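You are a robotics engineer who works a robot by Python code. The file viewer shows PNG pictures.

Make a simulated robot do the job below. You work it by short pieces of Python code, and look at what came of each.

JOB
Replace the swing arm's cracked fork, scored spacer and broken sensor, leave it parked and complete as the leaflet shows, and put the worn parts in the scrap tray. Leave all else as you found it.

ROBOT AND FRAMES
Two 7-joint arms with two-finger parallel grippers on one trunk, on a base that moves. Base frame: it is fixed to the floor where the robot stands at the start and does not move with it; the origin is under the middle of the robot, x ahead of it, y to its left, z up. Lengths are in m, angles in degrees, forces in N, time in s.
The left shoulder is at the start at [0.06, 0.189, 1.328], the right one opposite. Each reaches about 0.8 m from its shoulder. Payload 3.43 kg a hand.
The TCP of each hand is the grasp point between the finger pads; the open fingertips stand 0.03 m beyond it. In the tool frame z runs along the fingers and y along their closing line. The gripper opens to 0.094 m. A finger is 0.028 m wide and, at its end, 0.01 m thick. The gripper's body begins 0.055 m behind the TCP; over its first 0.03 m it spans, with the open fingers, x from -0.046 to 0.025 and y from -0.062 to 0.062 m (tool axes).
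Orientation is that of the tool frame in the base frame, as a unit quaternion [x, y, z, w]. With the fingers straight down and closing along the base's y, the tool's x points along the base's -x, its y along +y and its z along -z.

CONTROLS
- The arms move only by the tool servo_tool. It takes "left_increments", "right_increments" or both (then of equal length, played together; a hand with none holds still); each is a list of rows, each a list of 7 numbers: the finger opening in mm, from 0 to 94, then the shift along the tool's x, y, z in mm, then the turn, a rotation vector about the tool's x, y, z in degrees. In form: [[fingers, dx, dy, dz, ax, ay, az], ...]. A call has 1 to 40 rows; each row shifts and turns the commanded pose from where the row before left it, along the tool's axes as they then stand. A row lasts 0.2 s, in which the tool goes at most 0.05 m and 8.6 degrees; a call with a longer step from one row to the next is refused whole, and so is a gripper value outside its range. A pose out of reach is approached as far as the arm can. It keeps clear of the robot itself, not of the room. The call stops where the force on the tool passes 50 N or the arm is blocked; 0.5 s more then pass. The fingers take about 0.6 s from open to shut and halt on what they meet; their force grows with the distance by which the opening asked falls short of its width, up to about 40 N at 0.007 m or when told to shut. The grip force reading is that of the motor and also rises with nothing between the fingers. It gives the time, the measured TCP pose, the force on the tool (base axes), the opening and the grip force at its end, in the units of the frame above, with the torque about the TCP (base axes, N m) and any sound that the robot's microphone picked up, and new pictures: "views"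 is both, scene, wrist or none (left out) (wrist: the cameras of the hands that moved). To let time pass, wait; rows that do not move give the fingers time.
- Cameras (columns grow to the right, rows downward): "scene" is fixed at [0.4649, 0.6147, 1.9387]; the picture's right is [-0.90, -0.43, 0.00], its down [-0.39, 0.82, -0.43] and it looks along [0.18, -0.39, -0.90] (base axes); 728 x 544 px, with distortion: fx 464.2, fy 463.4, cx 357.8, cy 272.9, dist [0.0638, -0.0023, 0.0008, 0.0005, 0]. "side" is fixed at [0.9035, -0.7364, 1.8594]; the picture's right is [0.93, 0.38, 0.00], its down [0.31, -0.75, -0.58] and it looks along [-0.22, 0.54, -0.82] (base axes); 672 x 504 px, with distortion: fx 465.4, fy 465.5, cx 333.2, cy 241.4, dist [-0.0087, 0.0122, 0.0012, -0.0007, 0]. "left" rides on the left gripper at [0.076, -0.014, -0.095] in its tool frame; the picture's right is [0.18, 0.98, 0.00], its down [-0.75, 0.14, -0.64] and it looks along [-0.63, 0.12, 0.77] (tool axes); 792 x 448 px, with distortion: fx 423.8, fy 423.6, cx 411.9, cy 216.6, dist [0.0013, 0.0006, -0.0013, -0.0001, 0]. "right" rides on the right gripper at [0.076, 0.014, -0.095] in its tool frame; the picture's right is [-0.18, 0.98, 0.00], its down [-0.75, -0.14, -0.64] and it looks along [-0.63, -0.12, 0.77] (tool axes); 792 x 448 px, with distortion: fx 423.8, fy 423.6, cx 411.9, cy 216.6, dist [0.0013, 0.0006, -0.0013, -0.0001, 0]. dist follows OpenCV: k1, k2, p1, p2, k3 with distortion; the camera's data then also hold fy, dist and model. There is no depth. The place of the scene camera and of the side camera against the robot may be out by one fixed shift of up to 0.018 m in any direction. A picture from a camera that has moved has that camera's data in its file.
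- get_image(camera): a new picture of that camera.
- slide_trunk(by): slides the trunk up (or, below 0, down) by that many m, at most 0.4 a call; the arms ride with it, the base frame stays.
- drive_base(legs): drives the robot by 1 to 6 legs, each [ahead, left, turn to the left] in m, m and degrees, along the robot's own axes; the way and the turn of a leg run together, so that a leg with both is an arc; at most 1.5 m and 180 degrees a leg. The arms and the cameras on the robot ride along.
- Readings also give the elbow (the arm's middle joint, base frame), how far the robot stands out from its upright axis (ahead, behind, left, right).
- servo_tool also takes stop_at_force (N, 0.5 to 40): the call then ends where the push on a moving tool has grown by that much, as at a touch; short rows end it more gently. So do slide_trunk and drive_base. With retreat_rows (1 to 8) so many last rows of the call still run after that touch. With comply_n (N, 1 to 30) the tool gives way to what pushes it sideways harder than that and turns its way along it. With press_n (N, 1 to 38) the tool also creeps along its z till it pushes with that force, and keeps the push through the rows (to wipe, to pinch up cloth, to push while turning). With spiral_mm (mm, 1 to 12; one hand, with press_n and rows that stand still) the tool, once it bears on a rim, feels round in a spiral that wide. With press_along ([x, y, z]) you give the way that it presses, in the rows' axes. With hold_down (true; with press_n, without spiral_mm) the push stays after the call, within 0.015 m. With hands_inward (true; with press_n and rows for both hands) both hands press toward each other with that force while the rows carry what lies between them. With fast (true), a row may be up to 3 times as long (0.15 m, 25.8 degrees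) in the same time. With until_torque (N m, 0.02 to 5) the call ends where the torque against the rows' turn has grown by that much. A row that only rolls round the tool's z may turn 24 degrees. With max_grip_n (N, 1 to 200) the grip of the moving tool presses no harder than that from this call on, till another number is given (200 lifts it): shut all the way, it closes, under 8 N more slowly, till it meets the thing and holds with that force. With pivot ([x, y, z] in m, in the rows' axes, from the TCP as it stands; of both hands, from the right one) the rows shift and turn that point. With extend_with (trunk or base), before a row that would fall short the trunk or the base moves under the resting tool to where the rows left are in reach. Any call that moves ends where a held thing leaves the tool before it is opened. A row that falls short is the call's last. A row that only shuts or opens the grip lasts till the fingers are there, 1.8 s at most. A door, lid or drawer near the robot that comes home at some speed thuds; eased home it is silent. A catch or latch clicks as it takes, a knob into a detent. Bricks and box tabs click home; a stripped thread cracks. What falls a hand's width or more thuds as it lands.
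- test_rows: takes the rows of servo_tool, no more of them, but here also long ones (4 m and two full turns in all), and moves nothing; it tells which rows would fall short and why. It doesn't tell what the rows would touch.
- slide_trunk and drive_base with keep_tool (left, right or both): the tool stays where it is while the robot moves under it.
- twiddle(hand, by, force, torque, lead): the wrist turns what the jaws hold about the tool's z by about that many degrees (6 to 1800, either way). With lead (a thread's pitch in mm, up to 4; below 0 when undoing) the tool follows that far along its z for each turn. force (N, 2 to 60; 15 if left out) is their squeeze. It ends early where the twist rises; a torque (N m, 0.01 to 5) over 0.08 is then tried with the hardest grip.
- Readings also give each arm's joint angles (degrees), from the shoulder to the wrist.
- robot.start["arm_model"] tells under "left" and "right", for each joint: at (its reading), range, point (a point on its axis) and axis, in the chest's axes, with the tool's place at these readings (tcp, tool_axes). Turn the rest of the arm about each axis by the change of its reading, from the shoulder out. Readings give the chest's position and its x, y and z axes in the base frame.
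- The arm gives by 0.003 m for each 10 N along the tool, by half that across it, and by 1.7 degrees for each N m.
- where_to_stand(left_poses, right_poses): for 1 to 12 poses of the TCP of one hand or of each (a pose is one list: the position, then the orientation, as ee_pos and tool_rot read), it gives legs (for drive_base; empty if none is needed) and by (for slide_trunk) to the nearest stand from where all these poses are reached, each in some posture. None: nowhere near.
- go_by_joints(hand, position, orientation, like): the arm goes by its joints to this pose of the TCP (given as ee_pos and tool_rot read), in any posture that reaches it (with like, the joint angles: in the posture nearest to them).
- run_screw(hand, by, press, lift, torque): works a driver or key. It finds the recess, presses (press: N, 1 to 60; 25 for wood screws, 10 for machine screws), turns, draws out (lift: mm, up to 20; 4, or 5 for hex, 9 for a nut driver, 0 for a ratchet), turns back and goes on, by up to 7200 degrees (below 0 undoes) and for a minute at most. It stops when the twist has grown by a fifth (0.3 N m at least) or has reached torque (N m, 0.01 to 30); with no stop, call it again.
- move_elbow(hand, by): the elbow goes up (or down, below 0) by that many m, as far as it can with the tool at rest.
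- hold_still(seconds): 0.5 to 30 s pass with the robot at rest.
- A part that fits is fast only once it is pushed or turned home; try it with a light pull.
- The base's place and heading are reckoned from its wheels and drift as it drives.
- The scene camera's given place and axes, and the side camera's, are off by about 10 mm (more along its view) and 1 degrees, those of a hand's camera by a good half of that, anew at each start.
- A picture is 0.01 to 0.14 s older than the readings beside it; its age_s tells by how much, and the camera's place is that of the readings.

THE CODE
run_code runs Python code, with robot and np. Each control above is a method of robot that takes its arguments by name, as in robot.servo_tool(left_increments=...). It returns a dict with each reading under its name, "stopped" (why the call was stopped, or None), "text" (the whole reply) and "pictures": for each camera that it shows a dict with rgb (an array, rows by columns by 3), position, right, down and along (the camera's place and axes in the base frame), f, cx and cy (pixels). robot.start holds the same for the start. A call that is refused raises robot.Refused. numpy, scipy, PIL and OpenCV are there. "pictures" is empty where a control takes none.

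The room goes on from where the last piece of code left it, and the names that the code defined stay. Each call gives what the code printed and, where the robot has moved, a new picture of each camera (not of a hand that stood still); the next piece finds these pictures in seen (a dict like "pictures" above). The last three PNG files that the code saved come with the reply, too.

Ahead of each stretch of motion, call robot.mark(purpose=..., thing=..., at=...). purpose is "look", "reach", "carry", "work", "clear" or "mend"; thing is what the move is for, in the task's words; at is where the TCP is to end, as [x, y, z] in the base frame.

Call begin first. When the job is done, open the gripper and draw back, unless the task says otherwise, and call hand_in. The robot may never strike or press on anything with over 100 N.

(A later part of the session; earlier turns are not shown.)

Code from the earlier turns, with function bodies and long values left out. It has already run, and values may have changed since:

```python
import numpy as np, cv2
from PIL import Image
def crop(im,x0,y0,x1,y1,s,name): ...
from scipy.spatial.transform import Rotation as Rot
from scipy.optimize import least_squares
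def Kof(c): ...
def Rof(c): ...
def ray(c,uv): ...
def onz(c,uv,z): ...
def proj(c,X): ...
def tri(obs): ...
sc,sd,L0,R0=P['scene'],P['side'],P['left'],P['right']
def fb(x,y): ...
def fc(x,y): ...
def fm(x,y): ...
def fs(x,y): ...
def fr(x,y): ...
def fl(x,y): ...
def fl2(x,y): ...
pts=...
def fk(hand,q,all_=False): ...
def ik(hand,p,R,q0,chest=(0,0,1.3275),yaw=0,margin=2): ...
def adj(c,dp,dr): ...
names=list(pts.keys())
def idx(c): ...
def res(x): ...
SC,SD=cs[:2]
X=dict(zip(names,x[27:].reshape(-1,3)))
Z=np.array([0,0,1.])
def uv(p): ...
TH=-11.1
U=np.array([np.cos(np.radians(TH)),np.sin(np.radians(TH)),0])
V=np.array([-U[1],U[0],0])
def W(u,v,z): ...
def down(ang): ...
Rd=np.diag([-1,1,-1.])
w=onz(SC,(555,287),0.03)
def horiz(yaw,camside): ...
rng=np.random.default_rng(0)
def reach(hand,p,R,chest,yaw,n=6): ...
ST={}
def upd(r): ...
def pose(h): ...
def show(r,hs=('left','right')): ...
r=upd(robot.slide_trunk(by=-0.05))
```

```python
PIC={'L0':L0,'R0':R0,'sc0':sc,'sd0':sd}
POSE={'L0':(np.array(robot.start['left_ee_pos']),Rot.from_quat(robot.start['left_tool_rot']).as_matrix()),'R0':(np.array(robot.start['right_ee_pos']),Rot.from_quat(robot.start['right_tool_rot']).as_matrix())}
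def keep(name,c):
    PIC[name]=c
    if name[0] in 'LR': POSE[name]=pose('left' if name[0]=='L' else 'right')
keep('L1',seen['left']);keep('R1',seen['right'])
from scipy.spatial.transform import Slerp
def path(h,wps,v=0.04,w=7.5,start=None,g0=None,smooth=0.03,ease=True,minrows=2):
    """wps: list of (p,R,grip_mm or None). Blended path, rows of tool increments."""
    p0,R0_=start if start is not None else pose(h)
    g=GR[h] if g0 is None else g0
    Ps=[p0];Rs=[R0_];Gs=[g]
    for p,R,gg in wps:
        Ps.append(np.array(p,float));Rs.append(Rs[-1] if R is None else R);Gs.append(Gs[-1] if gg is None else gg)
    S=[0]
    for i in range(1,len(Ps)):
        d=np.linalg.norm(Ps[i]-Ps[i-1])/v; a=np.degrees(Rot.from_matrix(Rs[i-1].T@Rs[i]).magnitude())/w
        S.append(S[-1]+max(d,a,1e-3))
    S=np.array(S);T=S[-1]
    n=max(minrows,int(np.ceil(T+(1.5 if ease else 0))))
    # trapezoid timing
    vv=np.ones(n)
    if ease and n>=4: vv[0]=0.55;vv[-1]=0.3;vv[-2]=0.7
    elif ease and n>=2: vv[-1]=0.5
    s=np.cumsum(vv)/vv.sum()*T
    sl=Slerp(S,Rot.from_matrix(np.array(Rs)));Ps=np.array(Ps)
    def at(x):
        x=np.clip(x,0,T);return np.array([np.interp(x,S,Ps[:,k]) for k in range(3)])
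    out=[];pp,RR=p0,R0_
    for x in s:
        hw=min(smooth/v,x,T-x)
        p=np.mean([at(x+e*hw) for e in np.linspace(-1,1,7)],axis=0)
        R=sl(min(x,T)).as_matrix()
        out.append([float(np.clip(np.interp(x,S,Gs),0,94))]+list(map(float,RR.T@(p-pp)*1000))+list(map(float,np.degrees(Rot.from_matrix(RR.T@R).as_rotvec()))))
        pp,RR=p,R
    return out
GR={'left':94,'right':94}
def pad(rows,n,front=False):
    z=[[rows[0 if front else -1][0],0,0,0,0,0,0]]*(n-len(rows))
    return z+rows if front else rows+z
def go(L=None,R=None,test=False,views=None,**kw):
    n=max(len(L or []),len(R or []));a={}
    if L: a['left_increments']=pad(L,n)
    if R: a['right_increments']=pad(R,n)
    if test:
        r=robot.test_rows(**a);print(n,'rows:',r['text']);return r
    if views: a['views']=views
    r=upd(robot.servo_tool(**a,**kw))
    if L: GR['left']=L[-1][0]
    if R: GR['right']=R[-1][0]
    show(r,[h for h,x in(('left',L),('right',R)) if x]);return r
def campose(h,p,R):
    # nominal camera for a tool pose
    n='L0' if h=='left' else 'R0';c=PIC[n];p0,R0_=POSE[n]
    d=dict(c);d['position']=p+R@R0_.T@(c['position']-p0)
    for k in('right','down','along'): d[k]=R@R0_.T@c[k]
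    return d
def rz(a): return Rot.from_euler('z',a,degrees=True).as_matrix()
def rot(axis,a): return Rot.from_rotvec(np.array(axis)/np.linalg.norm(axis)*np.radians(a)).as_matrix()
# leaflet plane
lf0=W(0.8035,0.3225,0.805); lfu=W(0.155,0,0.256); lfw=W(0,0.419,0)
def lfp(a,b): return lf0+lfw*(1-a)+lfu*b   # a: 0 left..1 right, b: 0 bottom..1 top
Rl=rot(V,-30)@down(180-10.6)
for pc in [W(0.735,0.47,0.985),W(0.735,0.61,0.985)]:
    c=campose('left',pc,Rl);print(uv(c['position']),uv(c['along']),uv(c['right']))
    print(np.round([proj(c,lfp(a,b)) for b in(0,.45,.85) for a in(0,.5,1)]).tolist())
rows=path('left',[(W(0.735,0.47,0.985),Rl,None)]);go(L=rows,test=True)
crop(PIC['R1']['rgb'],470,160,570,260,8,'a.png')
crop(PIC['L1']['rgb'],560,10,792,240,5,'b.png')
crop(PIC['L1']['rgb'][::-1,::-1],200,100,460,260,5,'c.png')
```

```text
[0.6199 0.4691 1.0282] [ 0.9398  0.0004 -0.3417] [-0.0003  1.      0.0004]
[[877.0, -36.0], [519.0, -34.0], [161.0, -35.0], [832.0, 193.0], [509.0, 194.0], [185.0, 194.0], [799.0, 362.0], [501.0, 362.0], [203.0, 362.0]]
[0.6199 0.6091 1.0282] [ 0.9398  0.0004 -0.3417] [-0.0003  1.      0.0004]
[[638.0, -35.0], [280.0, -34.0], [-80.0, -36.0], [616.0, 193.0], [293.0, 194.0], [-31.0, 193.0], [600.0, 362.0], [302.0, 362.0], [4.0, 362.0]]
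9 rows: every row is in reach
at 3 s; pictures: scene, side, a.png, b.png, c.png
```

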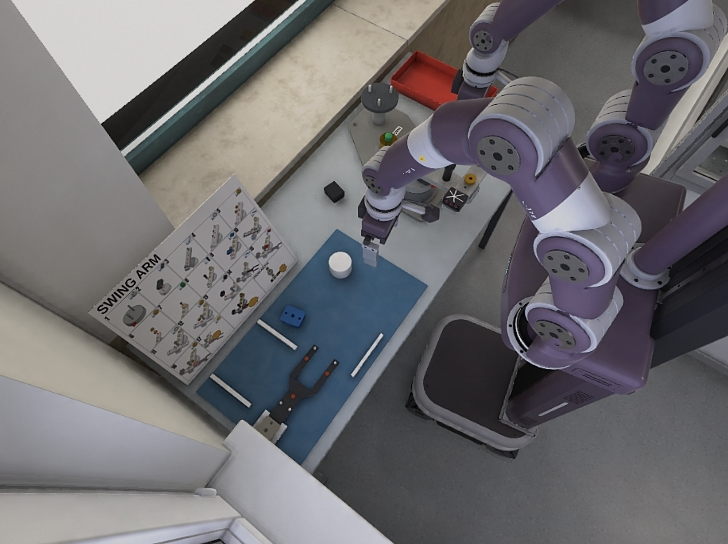

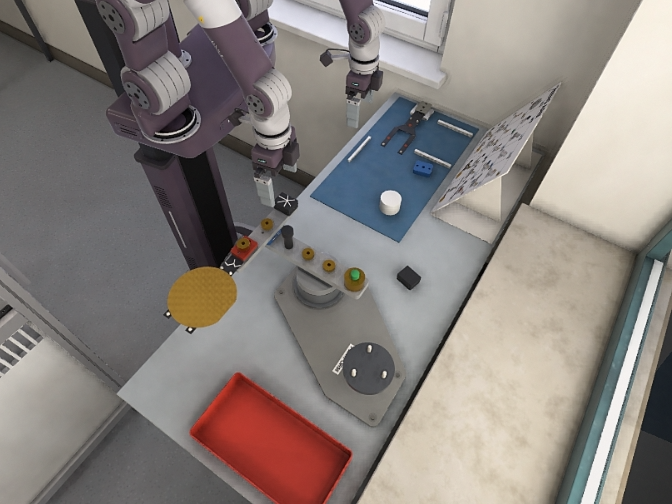

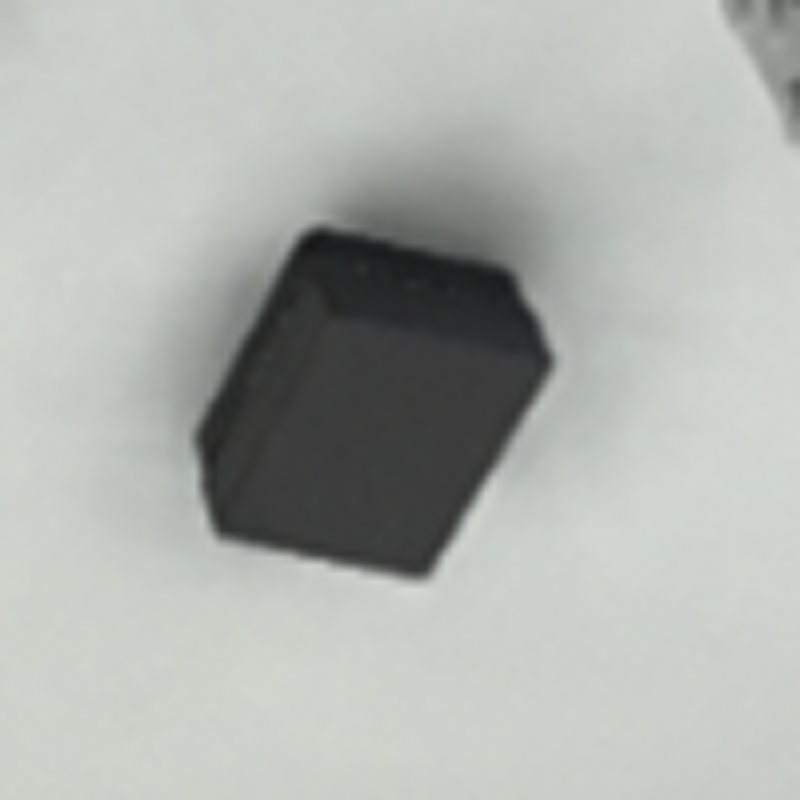

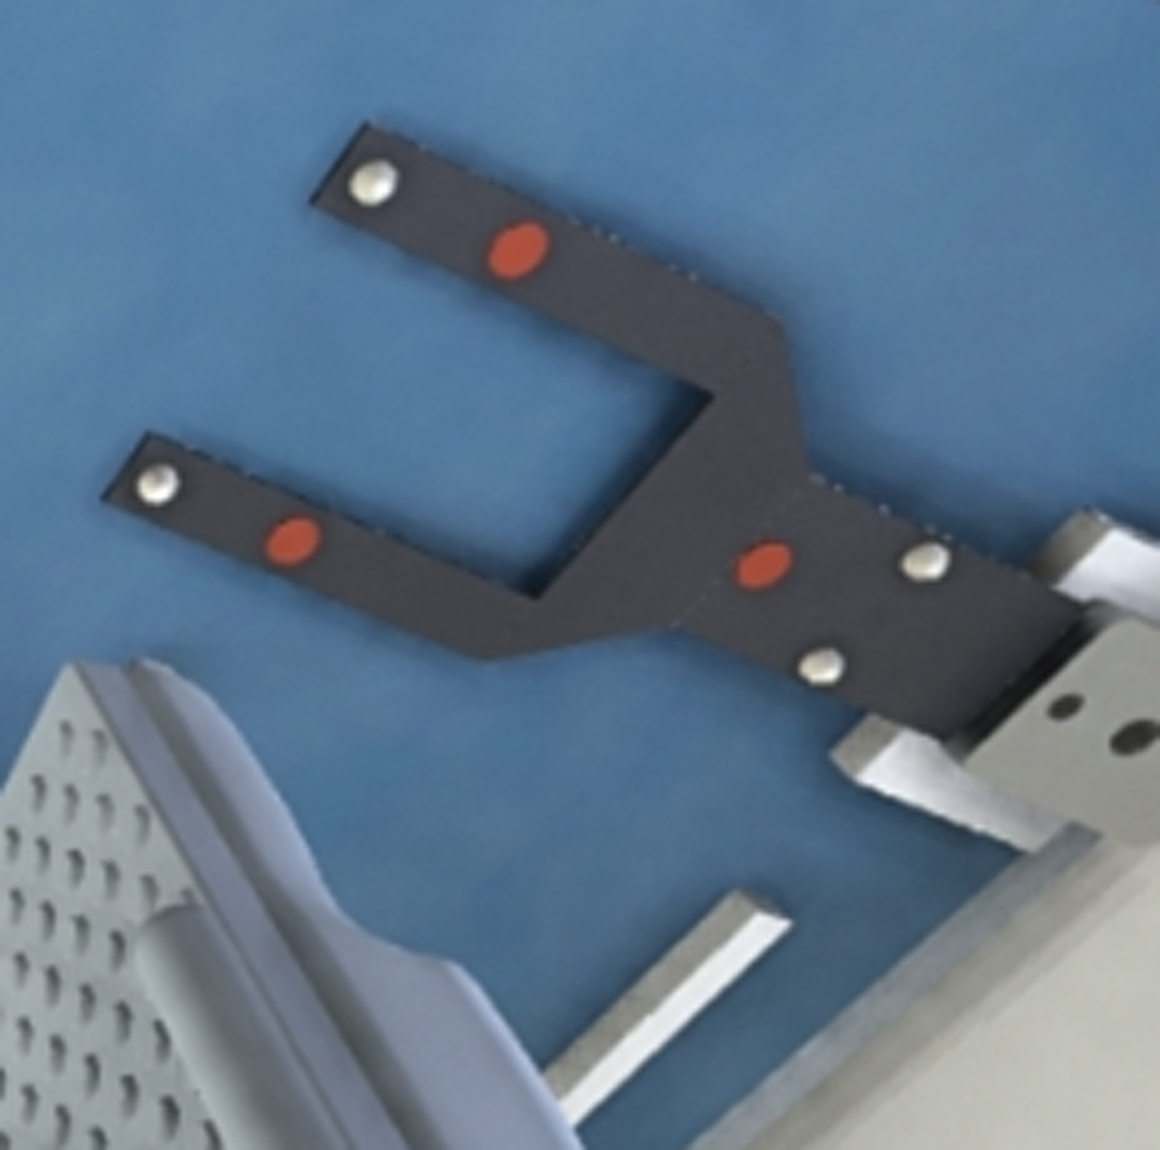

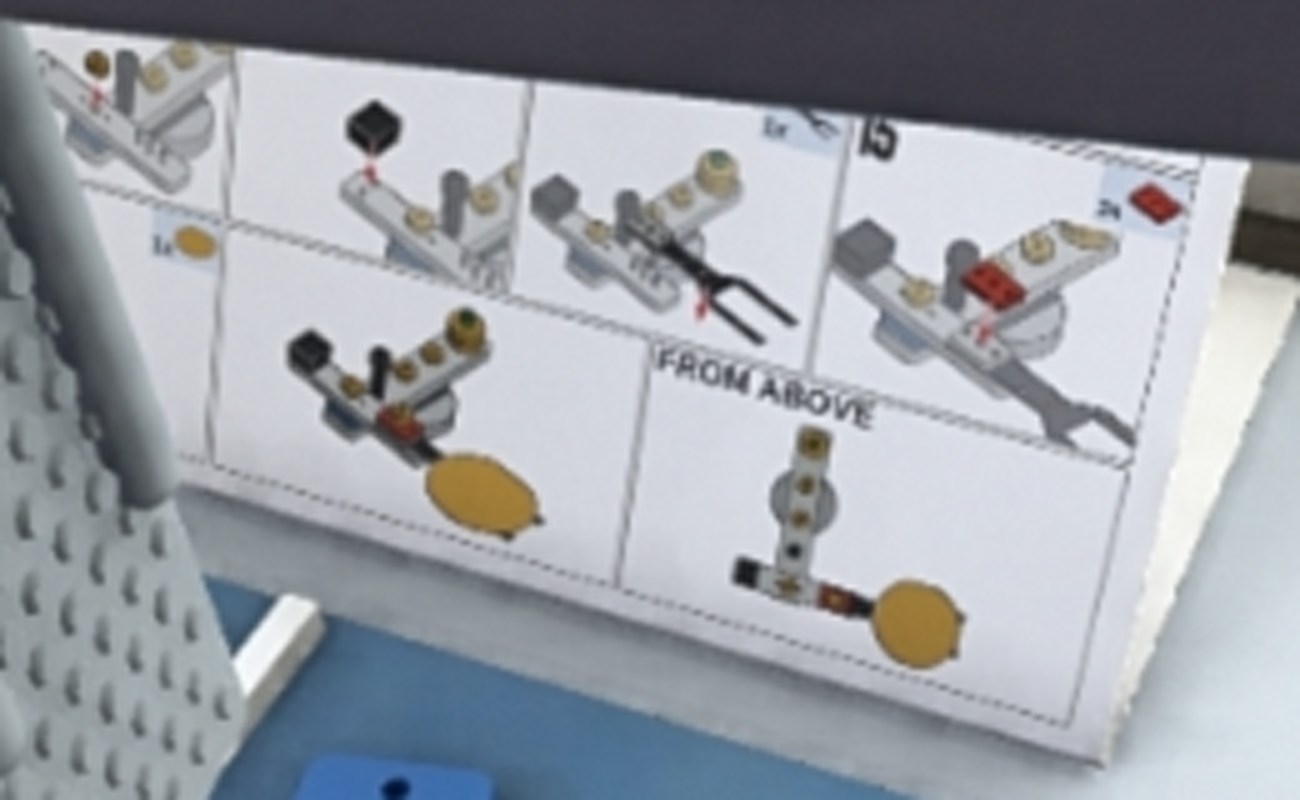

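```python
Rl=rot(V,-28)@down(180-10.6)
tgt=W(0.735,0.44,0.985)
robot.mark(purpose='look',thing='leaflet',at=tgt.tolist())
r=go(L=path('left',[(tgt,Rl,None)]),views='wrist')
keep('L2',r['pictures']['left'])
crop(PIC['L2']['rgb'][::-1,::-1],200,110,560,448,4,'a.png')
```

```text
t 5.5 stopped: None
  left uvz [0.7365 0.4386 0.9867] x [-0.87   0.186 -0.457] z [ 0.466  0.004 -0.885] F [0.6, 0.1, -0.3] T [0.01, 0.0, 0.02] w 0.094 gf 0.0 q [6.6, 36.6, 53.7, 54.6, 44.2, 11.6, -70.1]
  | left joints allow a turn about the tool's z of: [130.0, -310.0]
at 5 s; pictures: scene, left, side, a.png
```

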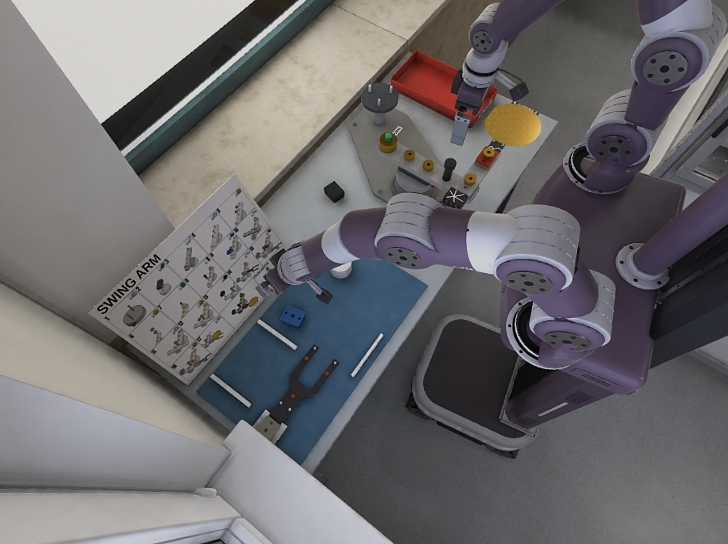

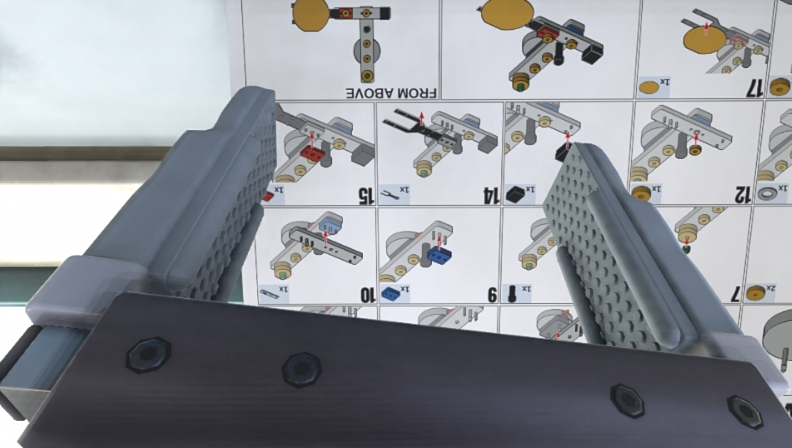

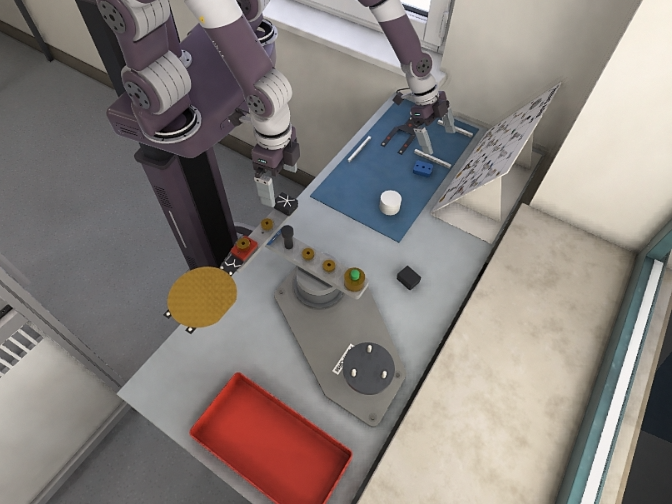

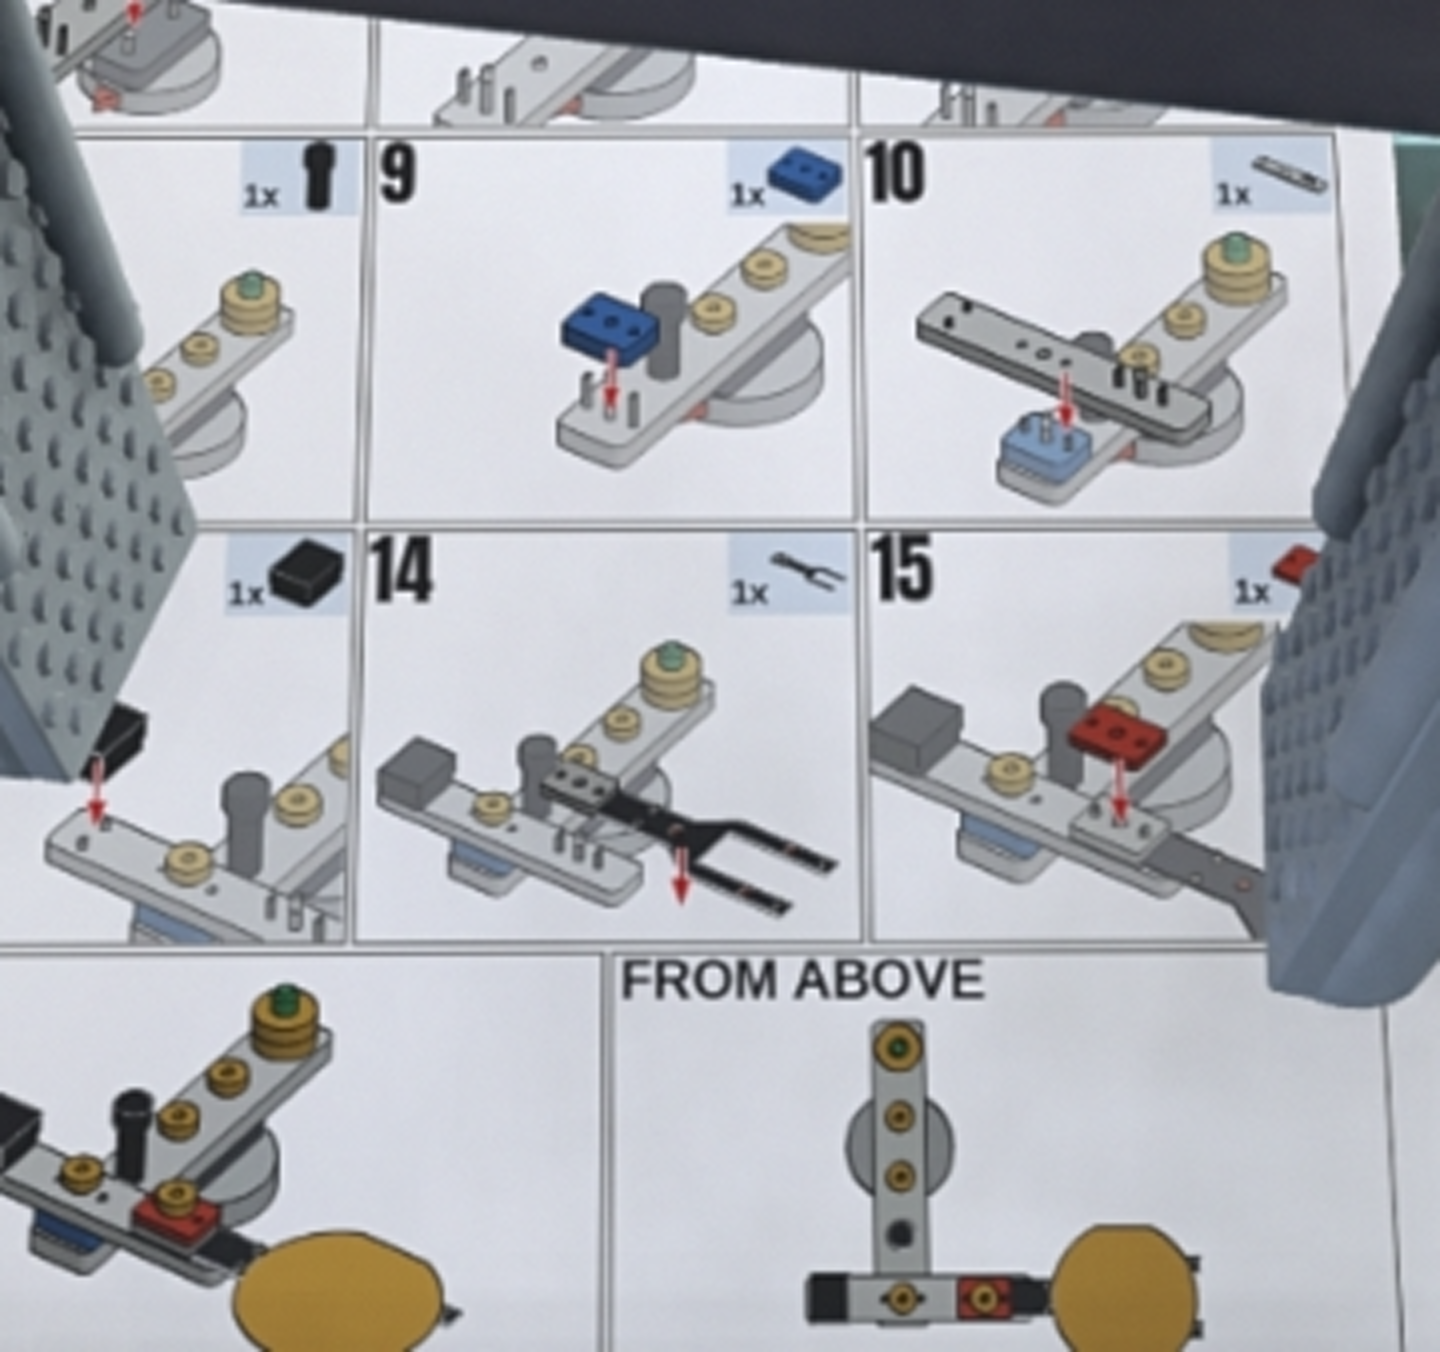

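```python
crop(PIC['L2']['rgb'][::-1,::-1],0,220,300,448,5,'a.png')
crop(sc['rgb'],120,290,240,390,10,'b.png')
```

```text
at 5 s; pictures: a.png, b.png
```

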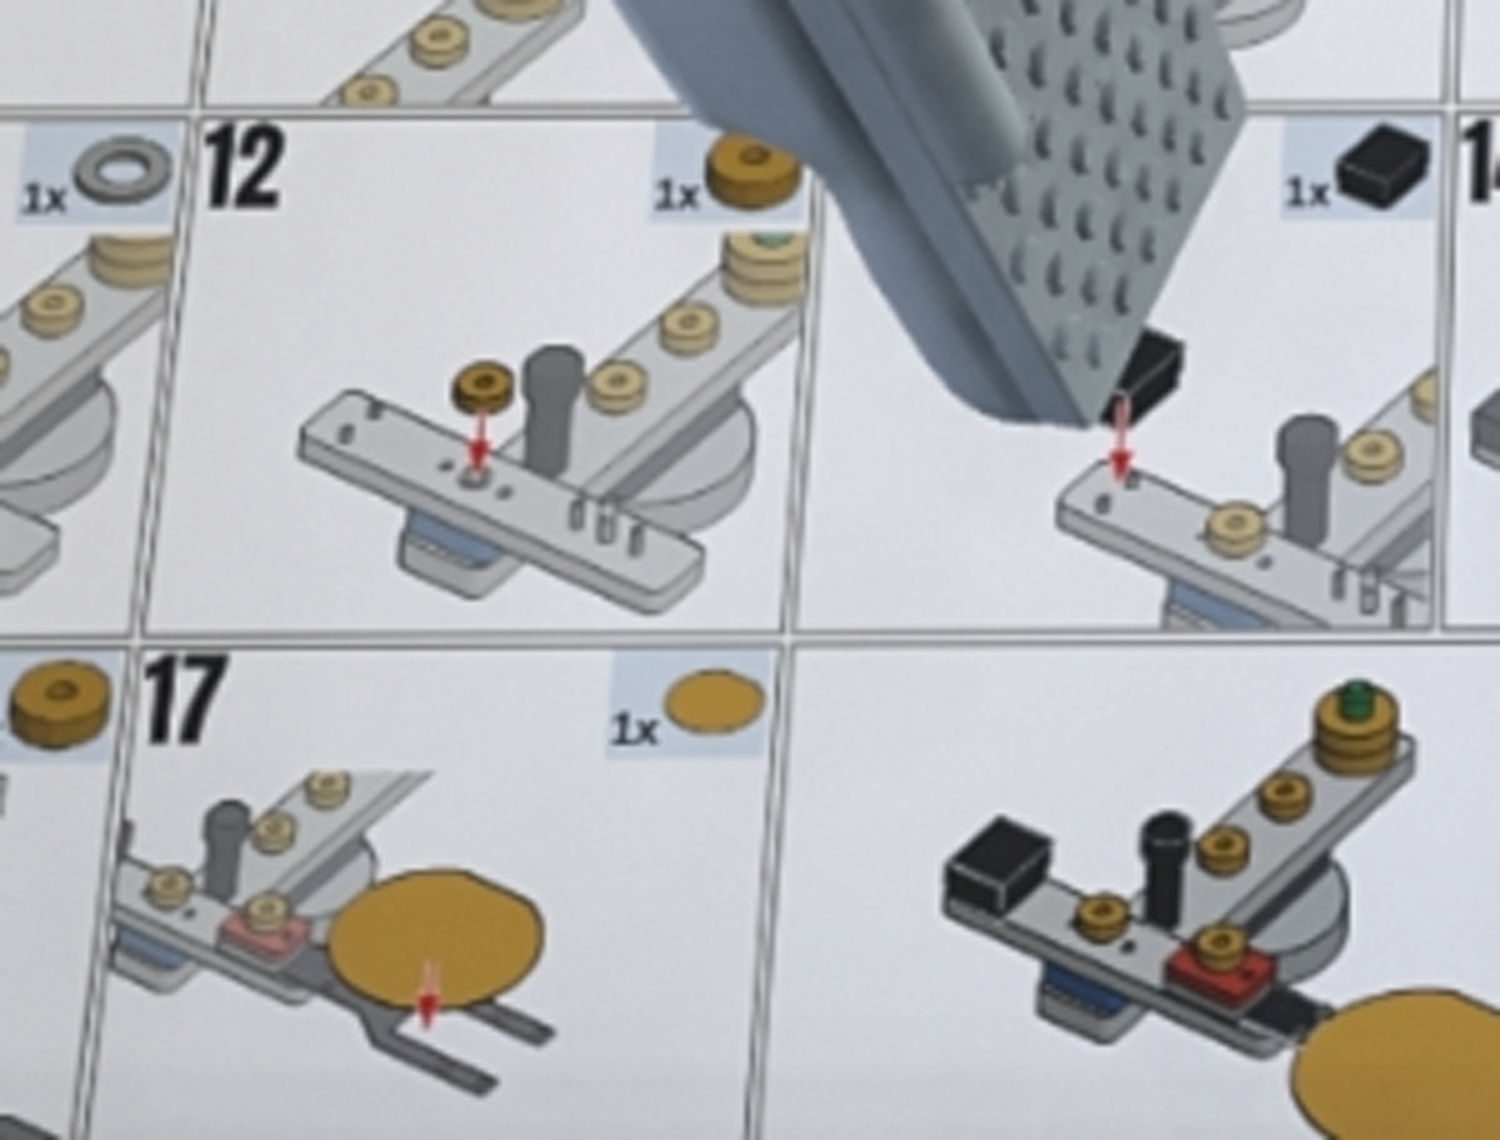

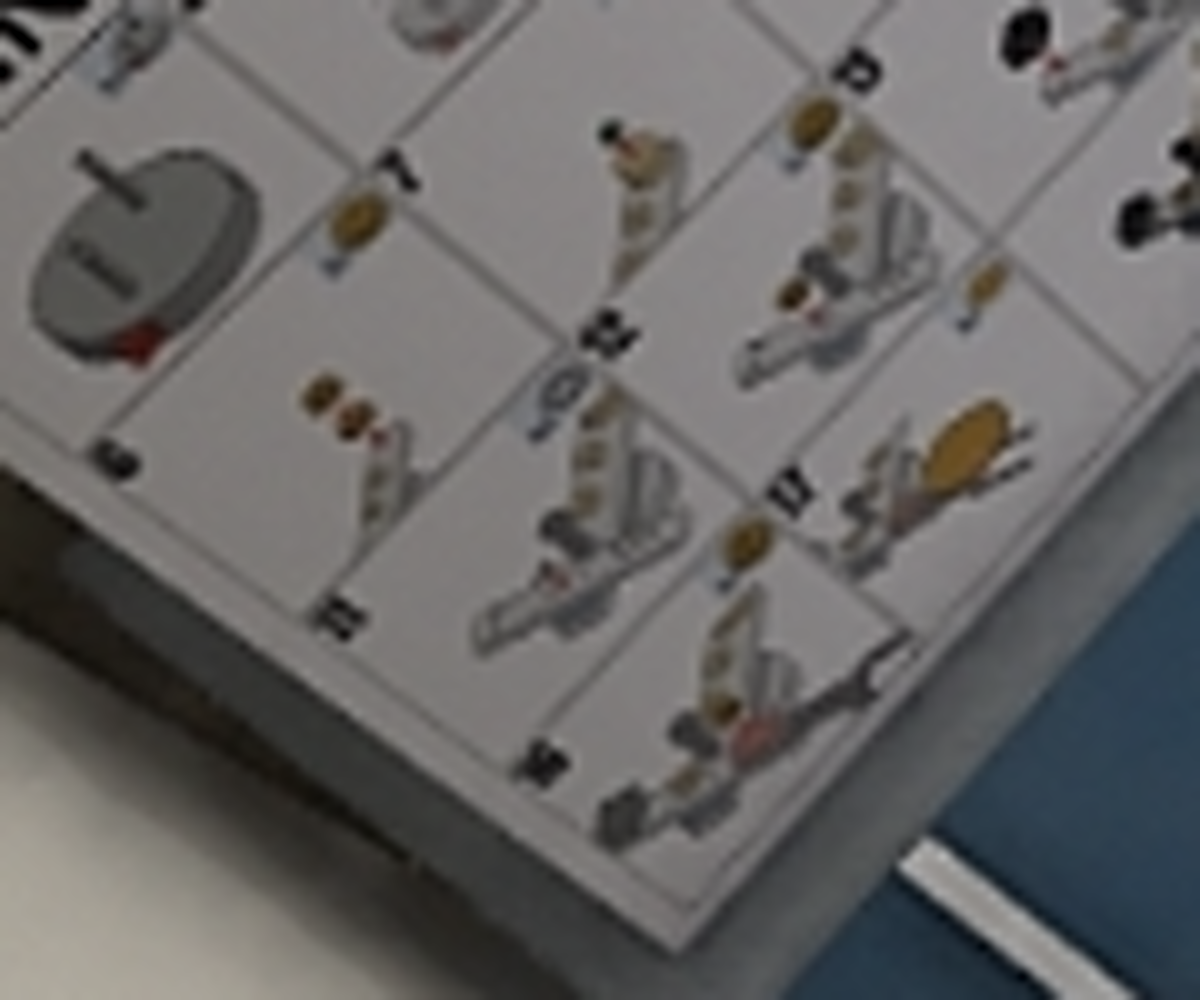

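```python
def tiles(items,name,half=16,s=8,cols=6):
    ims=[]
    for lab,c,p in items:
        im=c['rgb'];x,y=int(round(p[0])),int(round(p[1]))
        pd=cv2.copyMakeBorder(im,half+50,half+50,half+50,half+50,cv2.BORDER_CONSTANT)
        t=pd[y+50:y+50+2*half+1,x+50:x+50+2*half+1]
        t=cv2.resize(t,None,fx=s,fy=s,interpolation=cv2.INTER_CUBIC).copy()
        cx,cy=int((p[0]-x+half+.5)*s),int((p[1]-y+half+.5)*s)
        cv2.drawMarker(t,(cx,cy),(255,0,255),cv2.MARKER_CROSS,14,1)
        cv2.putText(t,lab,(2,12),cv2.FONT_HERSHEY_SIMPLEX,0.45,(0,255,0),1)
        ims.append(t)
    while len(ims)%cols: ims.append(np.zeros_like(ims[0]))
    Image.fromarray(np.vstack([np.hstack(ims[i:i+cols]) for i in range(0,len(ims),cols)])).save(name)
def blob(c,p,r,kind):
    im=c['rgb'].astype(float)
    f={'dark':-im.mean(2),'bright':im.mean(2),'red':im[...,0]-im[...,2],'darkr':-im[...,0],'darkb':-im[...,2]}[kind]
    p=np.array(p,float);s=4
    for it in range(3):
        n=int(2*r*s)+1;g=(np.arange(n)-n//2)/s
        gx,gy=np.meshgrid(p[0]+g,p[1]+g)
        t=cv2.remap(f.astype(np.float32),gx.astype(np.float32),gy.astype(np.float32),cv2.INTER_CUBIC)
        rr=np.hypot(gx-p[0],gy-p[1]);bg=np.median(t[(rr>r*.85)&(rr<r)]);pk=np.percentile(t[rr<r*.6],90)
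        m=((t>bg+(pk-bg)*.45)&(rr<r)).astype(np.uint8)
        k,lab=cv2.connectedComponents(m)
        if k<2: break
        j=max(range(1,k),key=lambda j:((lab==j)&(rr<r*.6)).sum())
        m=(lab==j).astype(np.uint8);cn=max(cv2.findContours(m,cv2.RETR_EXTERNAL,cv2.CHAIN_APPROX_NONE)[0],key=len)
        m=np.zeros_like(m);cv2.fillConvexPoly(m,cv2.convexHull(cn),1)
        p=np.array([gx[m>0].mean(),gy[m>0].mean()])
    return p
OBS={}   # feature -> {pic:(x,y)}
cn={id(sc):'sc0',id(sd):'sd0',id(L0):'L0',id(R0):'R0'}
for k,o in pts.items(): OBS[k]={cn[id(c)]:np.array(p) for c,p in o}
def add(pic,k,p,r=None,kind=None):
    q=blob(PIC[pic],p,r,kind) if r else np.array(p,float)
    OBS.setdefault(k,{})[pic]=q; return (pic+' '+k,PIC[pic],q)
def f1(x,y): return (560+x/5-.4,10+y/5-.4)
it=[add('R1','nutA',(402,101),8,'darkr'),add('R1','nutB',(403,166),7,'darkr'),add('R1','knob',(401,42)),add('R1','green',(403,243)),
add('R1','white',(722,106)),add('R1','screw1',(464,137),8,'dark'),add('R1','screw2',(340,264),6,'dark'),add('R1','pin1',(302,296)),
add('L1','white',(359,120)),add('L1','spacer',(517,176),6,'darkb'),add('L1','sp_a',(522,162),5,'darkb'),add('L1','sp_b',(512,189),5,'darkb'),
add('L1','fr0',f1(764,566),9,'red'),add('L1','fr1',f1(293,541),9,'red'),add('L1','fr2',f1(519,250),10,'red'),add('L1','ft1',f1(158,484),7,'bright'),add('L1','ft2',f1(373,182),8,'bright'),
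add('L1','forkhole',f1(1135,736)),add('L1','forkhole2',f1(1065,707),6,'dark'),add('L1','screw1',(69,55),11,'dark'),add('L1','lf_br',(371,195)),
add('sc0','fr1',fm(466,553),4,'red'),add('sc0','fr2',fm(548,614),4,'red'),add('sd0','fr1',fs(528,378),4,'red'),add('sd0','fr2',fs(443,340),4,'red'),
add('sc0','sp_a',fm(437,394),3,'darkb'),add('sc0','sp_b',fm(384,372),3,'darkb'),add('sd0','sp_a',fs(587,478),3,'darkb'),add('sd0','sp_b',fs(646,493),3,'darkb'),
add('L0','sp_a',fl2(448,450),3.5,'darkb'),add('L0','sp_b',fl2(427,499),3.5,'darkb'),add('sc0','screw1',fb(251,760),4,'dark'),add('sc0','screw2',fb(124,422),4,'dark'),add('sd0','screw2',fc(991,821),4,'dark')]
tiles(it,'a.png',half=20,s=5,cols=7)
for h,n in(('left','L1'),('right','R1')):
    p,R=POSE[n];im=cv2.resize(PIC[n]['rgb'][40:260,200:640],None,fx=3,fy=3,interpolation=cv2.INTER_CUBIC).copy()
    for x in(-.014,.014):
        for y in(-.047,.047):
            for z in (0.03,0.0):
                q=proj(PIC[n],p+R@[x,y,z]);cv2.drawMarker(im,(int((q[0]-200+.5)*3),int((q[1]-40+.5)*3)),(255,0,0),cv2.MARKER_CROSS,12,1)
    Image.fromarray(im).save(h+'.png')
```

```text
at 5 s; pictures: a.png, left.png, right.png
```

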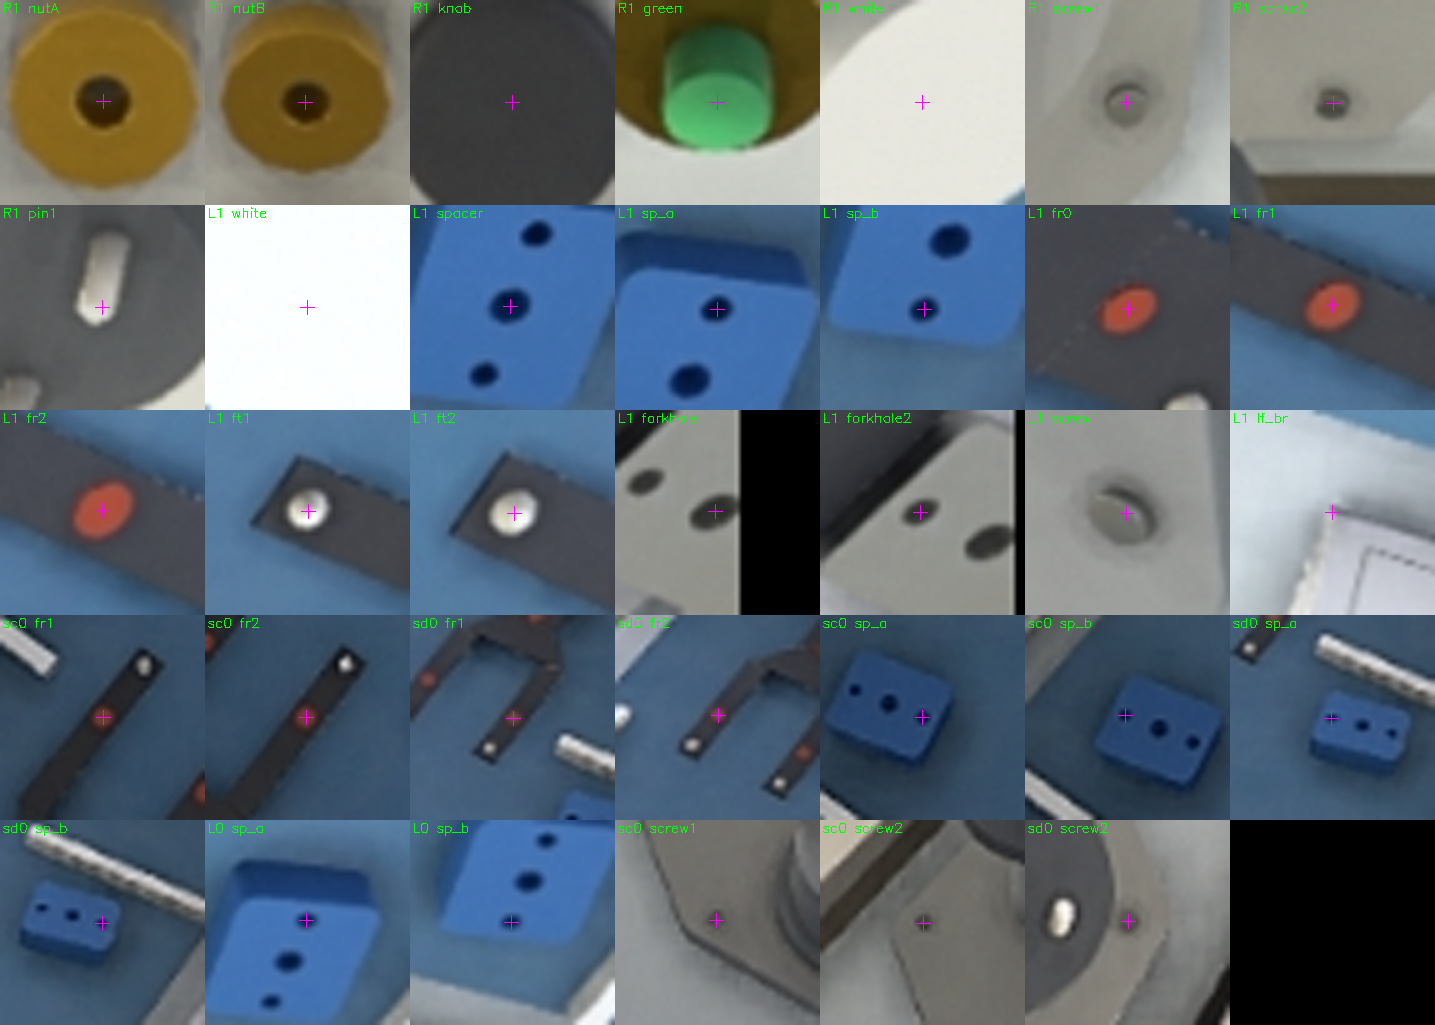

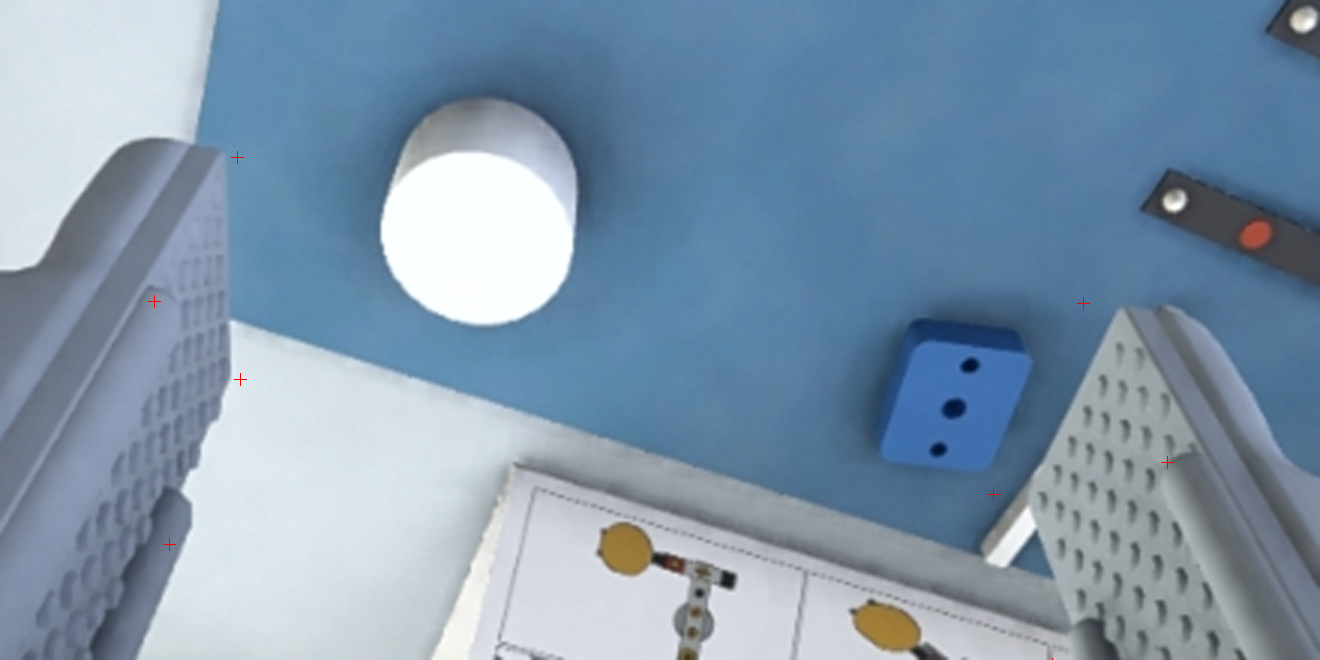

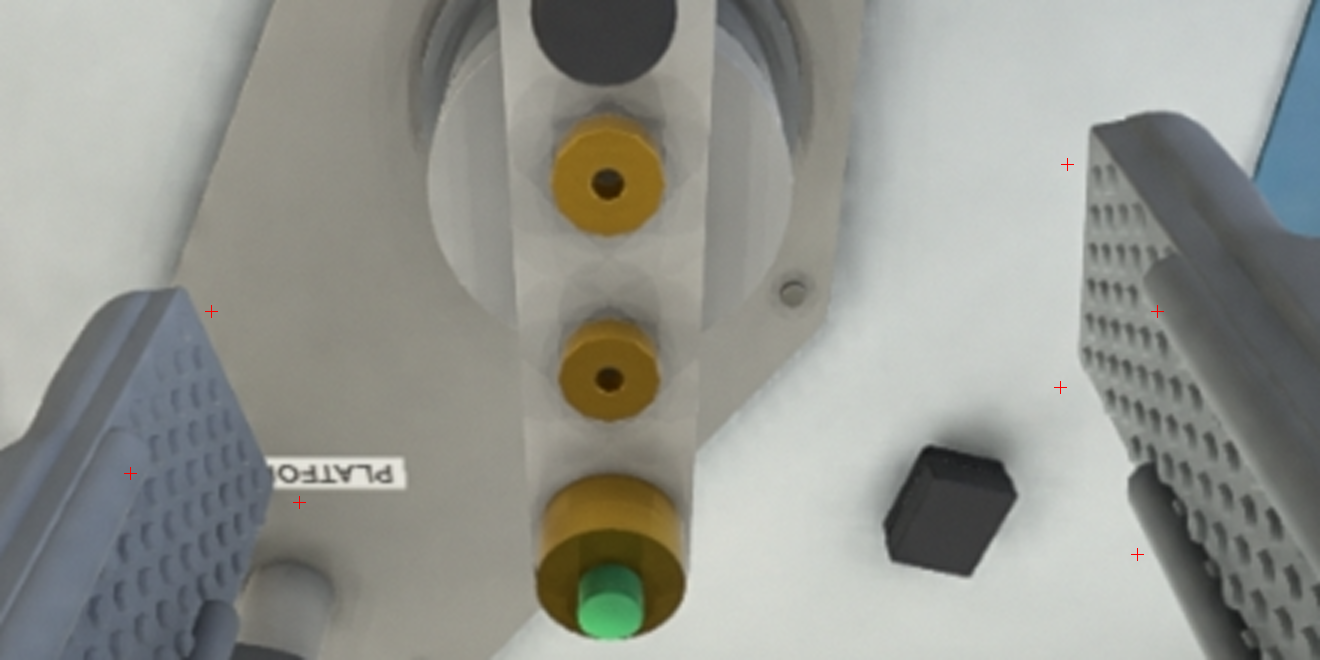

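```python
add('R1','green',(403,244.2));add('R1','pin1',(300.8,297));add('R1','knob',(401,42.5));add('L1','white',(359,119));add('L1','lf_br',(371.3,194.3));add('L1','screw1',(68.5,55.3))
del OBS['white']['R1']
def ft(x,y): return np.array([200+x/3-.33,40+y/3-.33])
TIP={'L':[((1,-1),ft(223,151)),((-1,-1),ft(231,380)),((1,1),ft(1122,308)),((-1,1),ft(1028,505))],
     'R':[((1,-1),ft(180,288)),((-1,-1),ft(274,486)),((1,1),ft(1091,128)),((-1,1),ft(1080,358))]}
# nominal mounts (camera in tool frame)
MOUNT={}
for h in 'LR':
    ns=[n for n in PIC if n[0]==h]
    MOUNT[h]=(np.mean([POSE[n][1].T@(PIC[n]['position']-POSE[n][0]) for n in ns],axis=0),Rot.from_matrix([POSE[n][1].T@Rof(PIC[n]).T for n in ns]).mean().as_matrix())
    print(MOUNT[h])
def fproj(pos,Rcw,c,X):
    Xc=(X-pos)@Rcw.T;x=Xc[...,0]/Xc[...,2];y=Xc[...,1]/Xc[...,2];k1,k2,p1,p2,k3=c['dist'];r2=x*x+y*y;g=1+k1*r2+k2*r2*r2
    return np.stack([c['f']*(x*g+2*p1*x*y+p2*(r2+2*x*x))+c['cx'],c['fy']*(y*g+p1*(r2+2*y*y)+2*p2*x*y)+c['cy']],-1)
CAL={};XW={};SIG={}
EXTRA=[]  # functions(Xdict)->list of residuals
def camparams(n,c,cal,per=None):
    Rc=Rof(c);pos=np.array(c['position'],float)
    if n[0] in 'LR':
        e=cal[n[0]];pos=pos+Rc.T@e[:3];Rc=Rot.from_rotvec(e[3:]).as_matrix()@Rc
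        if n in('L0','R0'):
            o=cal['odo'];M=rz(np.degrees(o[2]));pos=M@pos+[o[0],o[1],0];Rc=Rc@M.T
    else:
        e=cal[n[:2]];pos=pos+e[:3];Rc=Rot.from_rotvec(e[3:]).as_matrix()@Rc
    if per is not None: pos=pos+per[:3];Rc=Rot.from_rotvec(per[3:]).as_matrix()@Rc
    return pos,Rc
PER={}
def cam(n,c=None):
    c=PIC[n] if c is None else c
    pos,Rc=camparams(n,c,CAL,PER.get(n));d=dict(c);d['position']=pos;d['right'],d['down'],d['along']=Rc;return d
def bundle(verbose=True):
    global CAL,XW,PER
    fs_=[k for k in OBS if len(OBS[k])>=2];hp=sorted({n for k in fs_ for n in OBS[k] if n[0] in 'LR'})
    keys=[('L',6),('R',6),('sc',6),('sd',6),('odo',3),('tip',3)]
    x0=[CAL.get(k,np.array([.014,.05,.03]) if k=='tip' else np.zeros(m)) for k,m in keys]+[PER.get(n,np.zeros(6)) for n in hp]
    x0+= [XW[k] if k in XW else tri([(cam(n) if CAL else PIC[n],p) for n,p in OBS[k].items()])[0] for k in fs_]
    x0=np.concatenate(x0);allp=sorted({n for k in fs_ for n in OBS[k]})
    byp={n:([j for j,k in enumerate(fs_) if n in OBS[k]],np.array([OBS[k][n] for k in fs_ if n in OBS[k]]),np.array([SIG.get((k,n),0.5) for k in fs_ if n in OBS[k]])) for n in allp}
    def unp(x):
        cal={};i=0
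        for k,m in keys: cal[k]=x[i:i+m];i+=m
        per={n:x[i+6*j:i+6*j+6] for j,n in enumerate(hp)};i+=6*len(hp)
        return cal,per,x[i:].reshape(-1,3)
    def res(x):
        cal,per,Xs=unp(x);r=[]
        for n in allp:
            pos,Rc=camparams(n,PIC[n],cal,per.get(n));j,o,sg=byp[n]
            r.append(((fproj(pos,Rc,PIC[n],Xs[j])-o)/sg[:,None]).ravel())
        for h in 'LR':
            t,M=MOUNT[h];e=cal[h];pos=t+M@e[:3];Rc=Rot.from_rotvec(e[3:]).as_matrix()@M.T
            for (sx,sy),o in TIP[h]: r.append((fproj(pos,Rc,PIC[h+'0'],cal['tip']*[sx,sy,1])-o)/0.8)
            r+= [e[:3]/0.004,e[3:]/np.radians(0.5)]
        for k in('sc','sd'): r+=[cal[k][:3]/0.012,cal[k][3:]/np.radians(0.8)]
        r+=[cal['odo']/[.006,.006,.01],(cal['tip']-[.014,.049,.03])/[.001,.003,.001]]
        for n in hp: r+=[per[n][:3]/0.0003,per[n][3:]/np.radians(0.06)]
        D=dict(zip(fs_,Xs))
        for f in EXTRA: r.append(np.array(f(D)))
        return np.concatenate(r)
    s=least_squares(res,x0,loss='soft_l1',f_scale=1.5,x_scale=0.001,max_nfev=40)
    CAL,PER,Xs=unp(s.x);XW.update(zip(fs_,Xs))
    if verbose:
        for k in CAL: print(k,CAL[k][:3]*1000,np.degrees(CAL[k][3:]))
        print('rms',np.sqrt(np.mean(res(s.x)**2)))
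        for k in fs_:
            bad={n:np.round(proj(cam(n),XW[k])-p,1).tolist() for n,p in OBS[k].items() if np.abs(proj(cam(n),XW[k])-p).max()>1}
            print(k,uv(XW[k]),len(OBS[k]),bad or '')
bundle()
```

```text
(array([ 0.0762, -0.0154, -0.0962]), array([[ 0.1846, -0.7534, -0.6311],
       [ 0.9828,  0.1413,  0.1188],
       [-0.0003, -0.6422,  0.7665]]))
(array([ 0.0759,  0.0144, -0.0958]), array([[-0.1846, -0.7533, -0.6312],
       [ 0.9828, -0.1411, -0.119 ],
       [ 0.0005, -0.6423,  0.7664]]))
L [-2.3616 -1.0861  0.0042] [0.3885 0.0159 0.0119]
R [-1.4176  2.5905  0.6716] [-0.2553 -0.3218 -0.1673]
sc [-13.7725   4.7555  -2.7751] [-0.2625  0.0767 -0.7262]
sd [8.4571 7.4547 3.9989] [ 0.2217 -0.0654  0.2566]
odo [-1.6227 -2.0969  0.8127] []
tip [14.2523 49.6367 30.0283] []
rms 0.4517880156415328
nutFork [ 0.5276 -0.1443  0.9888] 3 
nutCross [ 0.527  -0.0595  0.9718] 4 
nutA [ 0.647  -0.0591  0.9415] 5 
nutB [ 0.7068 -0.0589  0.9414] 5 
knob [ 0.5885 -0.0591  0.9889] 5 
star [0.53   0.0185 0.9806] 3 
green [ 0.7766 -0.0585  0.9663] 3 
pin1 [ 0.8894 -0.1767  0.9352] 3 
pin2 [ 0.8898 -0.2391  0.9346] 2 
pin3 [ 0.9432 -0.2073  0.9344] 2 
white [0.6949 0.276  0.8463] 4 
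spacer [0.7079 0.4609 0.8228] 4 
mat1 [0.7797 0.1824 0.8066] 3 
mat2 [0.4757 0.1813 0.8051] 3 
mat3 [0.7767 0.7389 0.8064] 2 
mat4 [0.4728 0.7394 0.8047] 2 
forkhole [0.5796 0.7086 0.8292] 3 
forkhole2 [0.5801 0.6901 0.8279] 3 
ft1 [0.6132 0.4923 0.8118] 3 
ft2 [0.5492 0.4919 0.8118] 3 
fr0 [0.5803 0.6147 0.8175] 3 
lf_tl [0.9548 0.7406 1.0633] 2 
lf_tr [0.9566 0.3208 1.0636] 2 
lf_br [0.8036 0.3215 0.8071] 4 {'sc0': [-0.4, -1.6], 'sd0': [-1.5, 0.7]}
oldtip [ 0.4966 -0.3622  0.9606] 3 
oldtip2 [ 0.5605 -0.362   0.9605] 2 
oldp1 [ 0.5151 -0.211   0.9605] 3 
oldp2 [ 0.5404 -0.2109  0.9607] 3 
screw1 [0.7484 0.0107 0.8151] 3 
screw2 [ 0.9599 -0.1531  0.8149] 3 
sp_a [0.6894 0.4563 0.8231] 4 
sp_b [0.7266 0.4651 0.8229] 4 
fr1 [0.6128 0.5249 0.8125] 3 
fr2 [0.549  0.5247 0.8127] 3
at 5 s; pictures: none, as the robot has not moved
```

```python
def outline(n,box,fn):
    x0,y0,x1,y1=box;s=4
    im=cv2.resize(PIC[n]['rgb'][y0:y1,x0:x1],None,fx=s,fy=s,interpolation=cv2.INTER_CUBIC).astype(float)
    m=fn(im).astype(np.uint8);c=max(cv2.findContours(m,cv2.RETR_EXTERNAL,cv2.CHAIN_APPROX_NONE)[0],key=cv2.contourArea)[:,0,:]
    return (c+.5)/s-.5+[x0,y0]
yel=lambda im:((im[...,1]-im[...,2])>42)&((im[...,0]-im[...,1])<75)
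def onzs(c,ps,z):
    p=cv2.undistortPoints(np.array(ps,float)[:,None,:],Kof(c),np.array(c['dist'],float))[:,0]
    d=np.c_[p,np.ones(len(p))]@Rof(c);o=np.array(c['position']);Xs=o+d*((z-o[2])/d[:,2])[:,None]
    return np.c_[Xs@U,Xs@V,Xs[:,2]]
ol={'R0':outline('R0',(185,85,362,230),yel),'sc0':outline('sc0',(480,98,548,150),yel),'sd0':outline('sd0',(162,262,242,332),yel)}
def fw(x):
    r=[]
    for n,o in ol.items():
        q=onzs(cam(n),o[::6],x[2]);r+=list((np.hypot(q[:,0]-x[0],q[:,1]-x[1])-x[3])*1000)
    return r
s=least_squares(fw,[.527,-.288,.958,.075],loss='cauchy',f_scale=0.5,x_scale=.001);print('wafer',s.x)
def ortho(n,u0,u1,v0,v1,z,res=0.00025,name=None,grid=0.01,c=None):
    c=cam(n) if c is None else c
    us=np.arange(u1,u0,-res);vs=np.arange(v1,v0,-res);gv,gu=np.meshgrid(vs,us)
    Xs=gu[...,None]*U+gv[...,None]*V+z*Z
    q=fproj(c['position'],Rof(c),c,Xs).astype(np.float32)
    im=cv2.remap(c['rgb'],q[...,0],q[...,1],cv2.INTER_CUBIC).copy()
    if grid:
        ov=im.copy()
        for u in np.arange(np.ceil(u0/grid)*grid,u1,grid):
            y=int(round((u1-u)/res));cv2.line(ov,(0,y),(im.shape[1],y),(0,255,0),1);cv2.putText(im,'%.0f'%(u*1000),(0,y-2),0,0.4,(255,0,255),1);cv2.putText(ov,'%.0f'%(u*1000),(0,y-2),0,0.4,(255,0,255),1)
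        for v in np.arange(np.ceil(v0/grid)*grid,v1,grid):
            x=int(round((v1-v)/res));cv2.line(ov,(x,0),(x,im.shape[0]),(0,255,0),1);cv2.putText(im,'%.0f'%(v*1000),(x+1,10),0,0.35,(255,0,255),1);cv2.putText(ov,'%.0f'%(v*1000),(x+1,10),0,0.35,(255,0,255),1)
        im=(im*.75+ov*.25).astype(np.uint8)
    if name: Image.fromarray(im).save(name)
    return im
ortho('R0',0.44,0.62,-0.38,0.0,0.956,name='a.png')
ortho('L0',0.47,0.62,-0.10,0.07,0.956,res=0.0002,name='b.png')
im=[ortho(n,0.83,0.98,-0.28,-0.13,0.917,res=0.0003) for n in('sc0','sd0','R1')];Image.fromarray(np.hstack(im)).save('c.png')
```

```text
wafer [ 0.5273 -0.2892  0.9603  0.0738]
at 5 s; pictures: a.png, b.png, c.png
```

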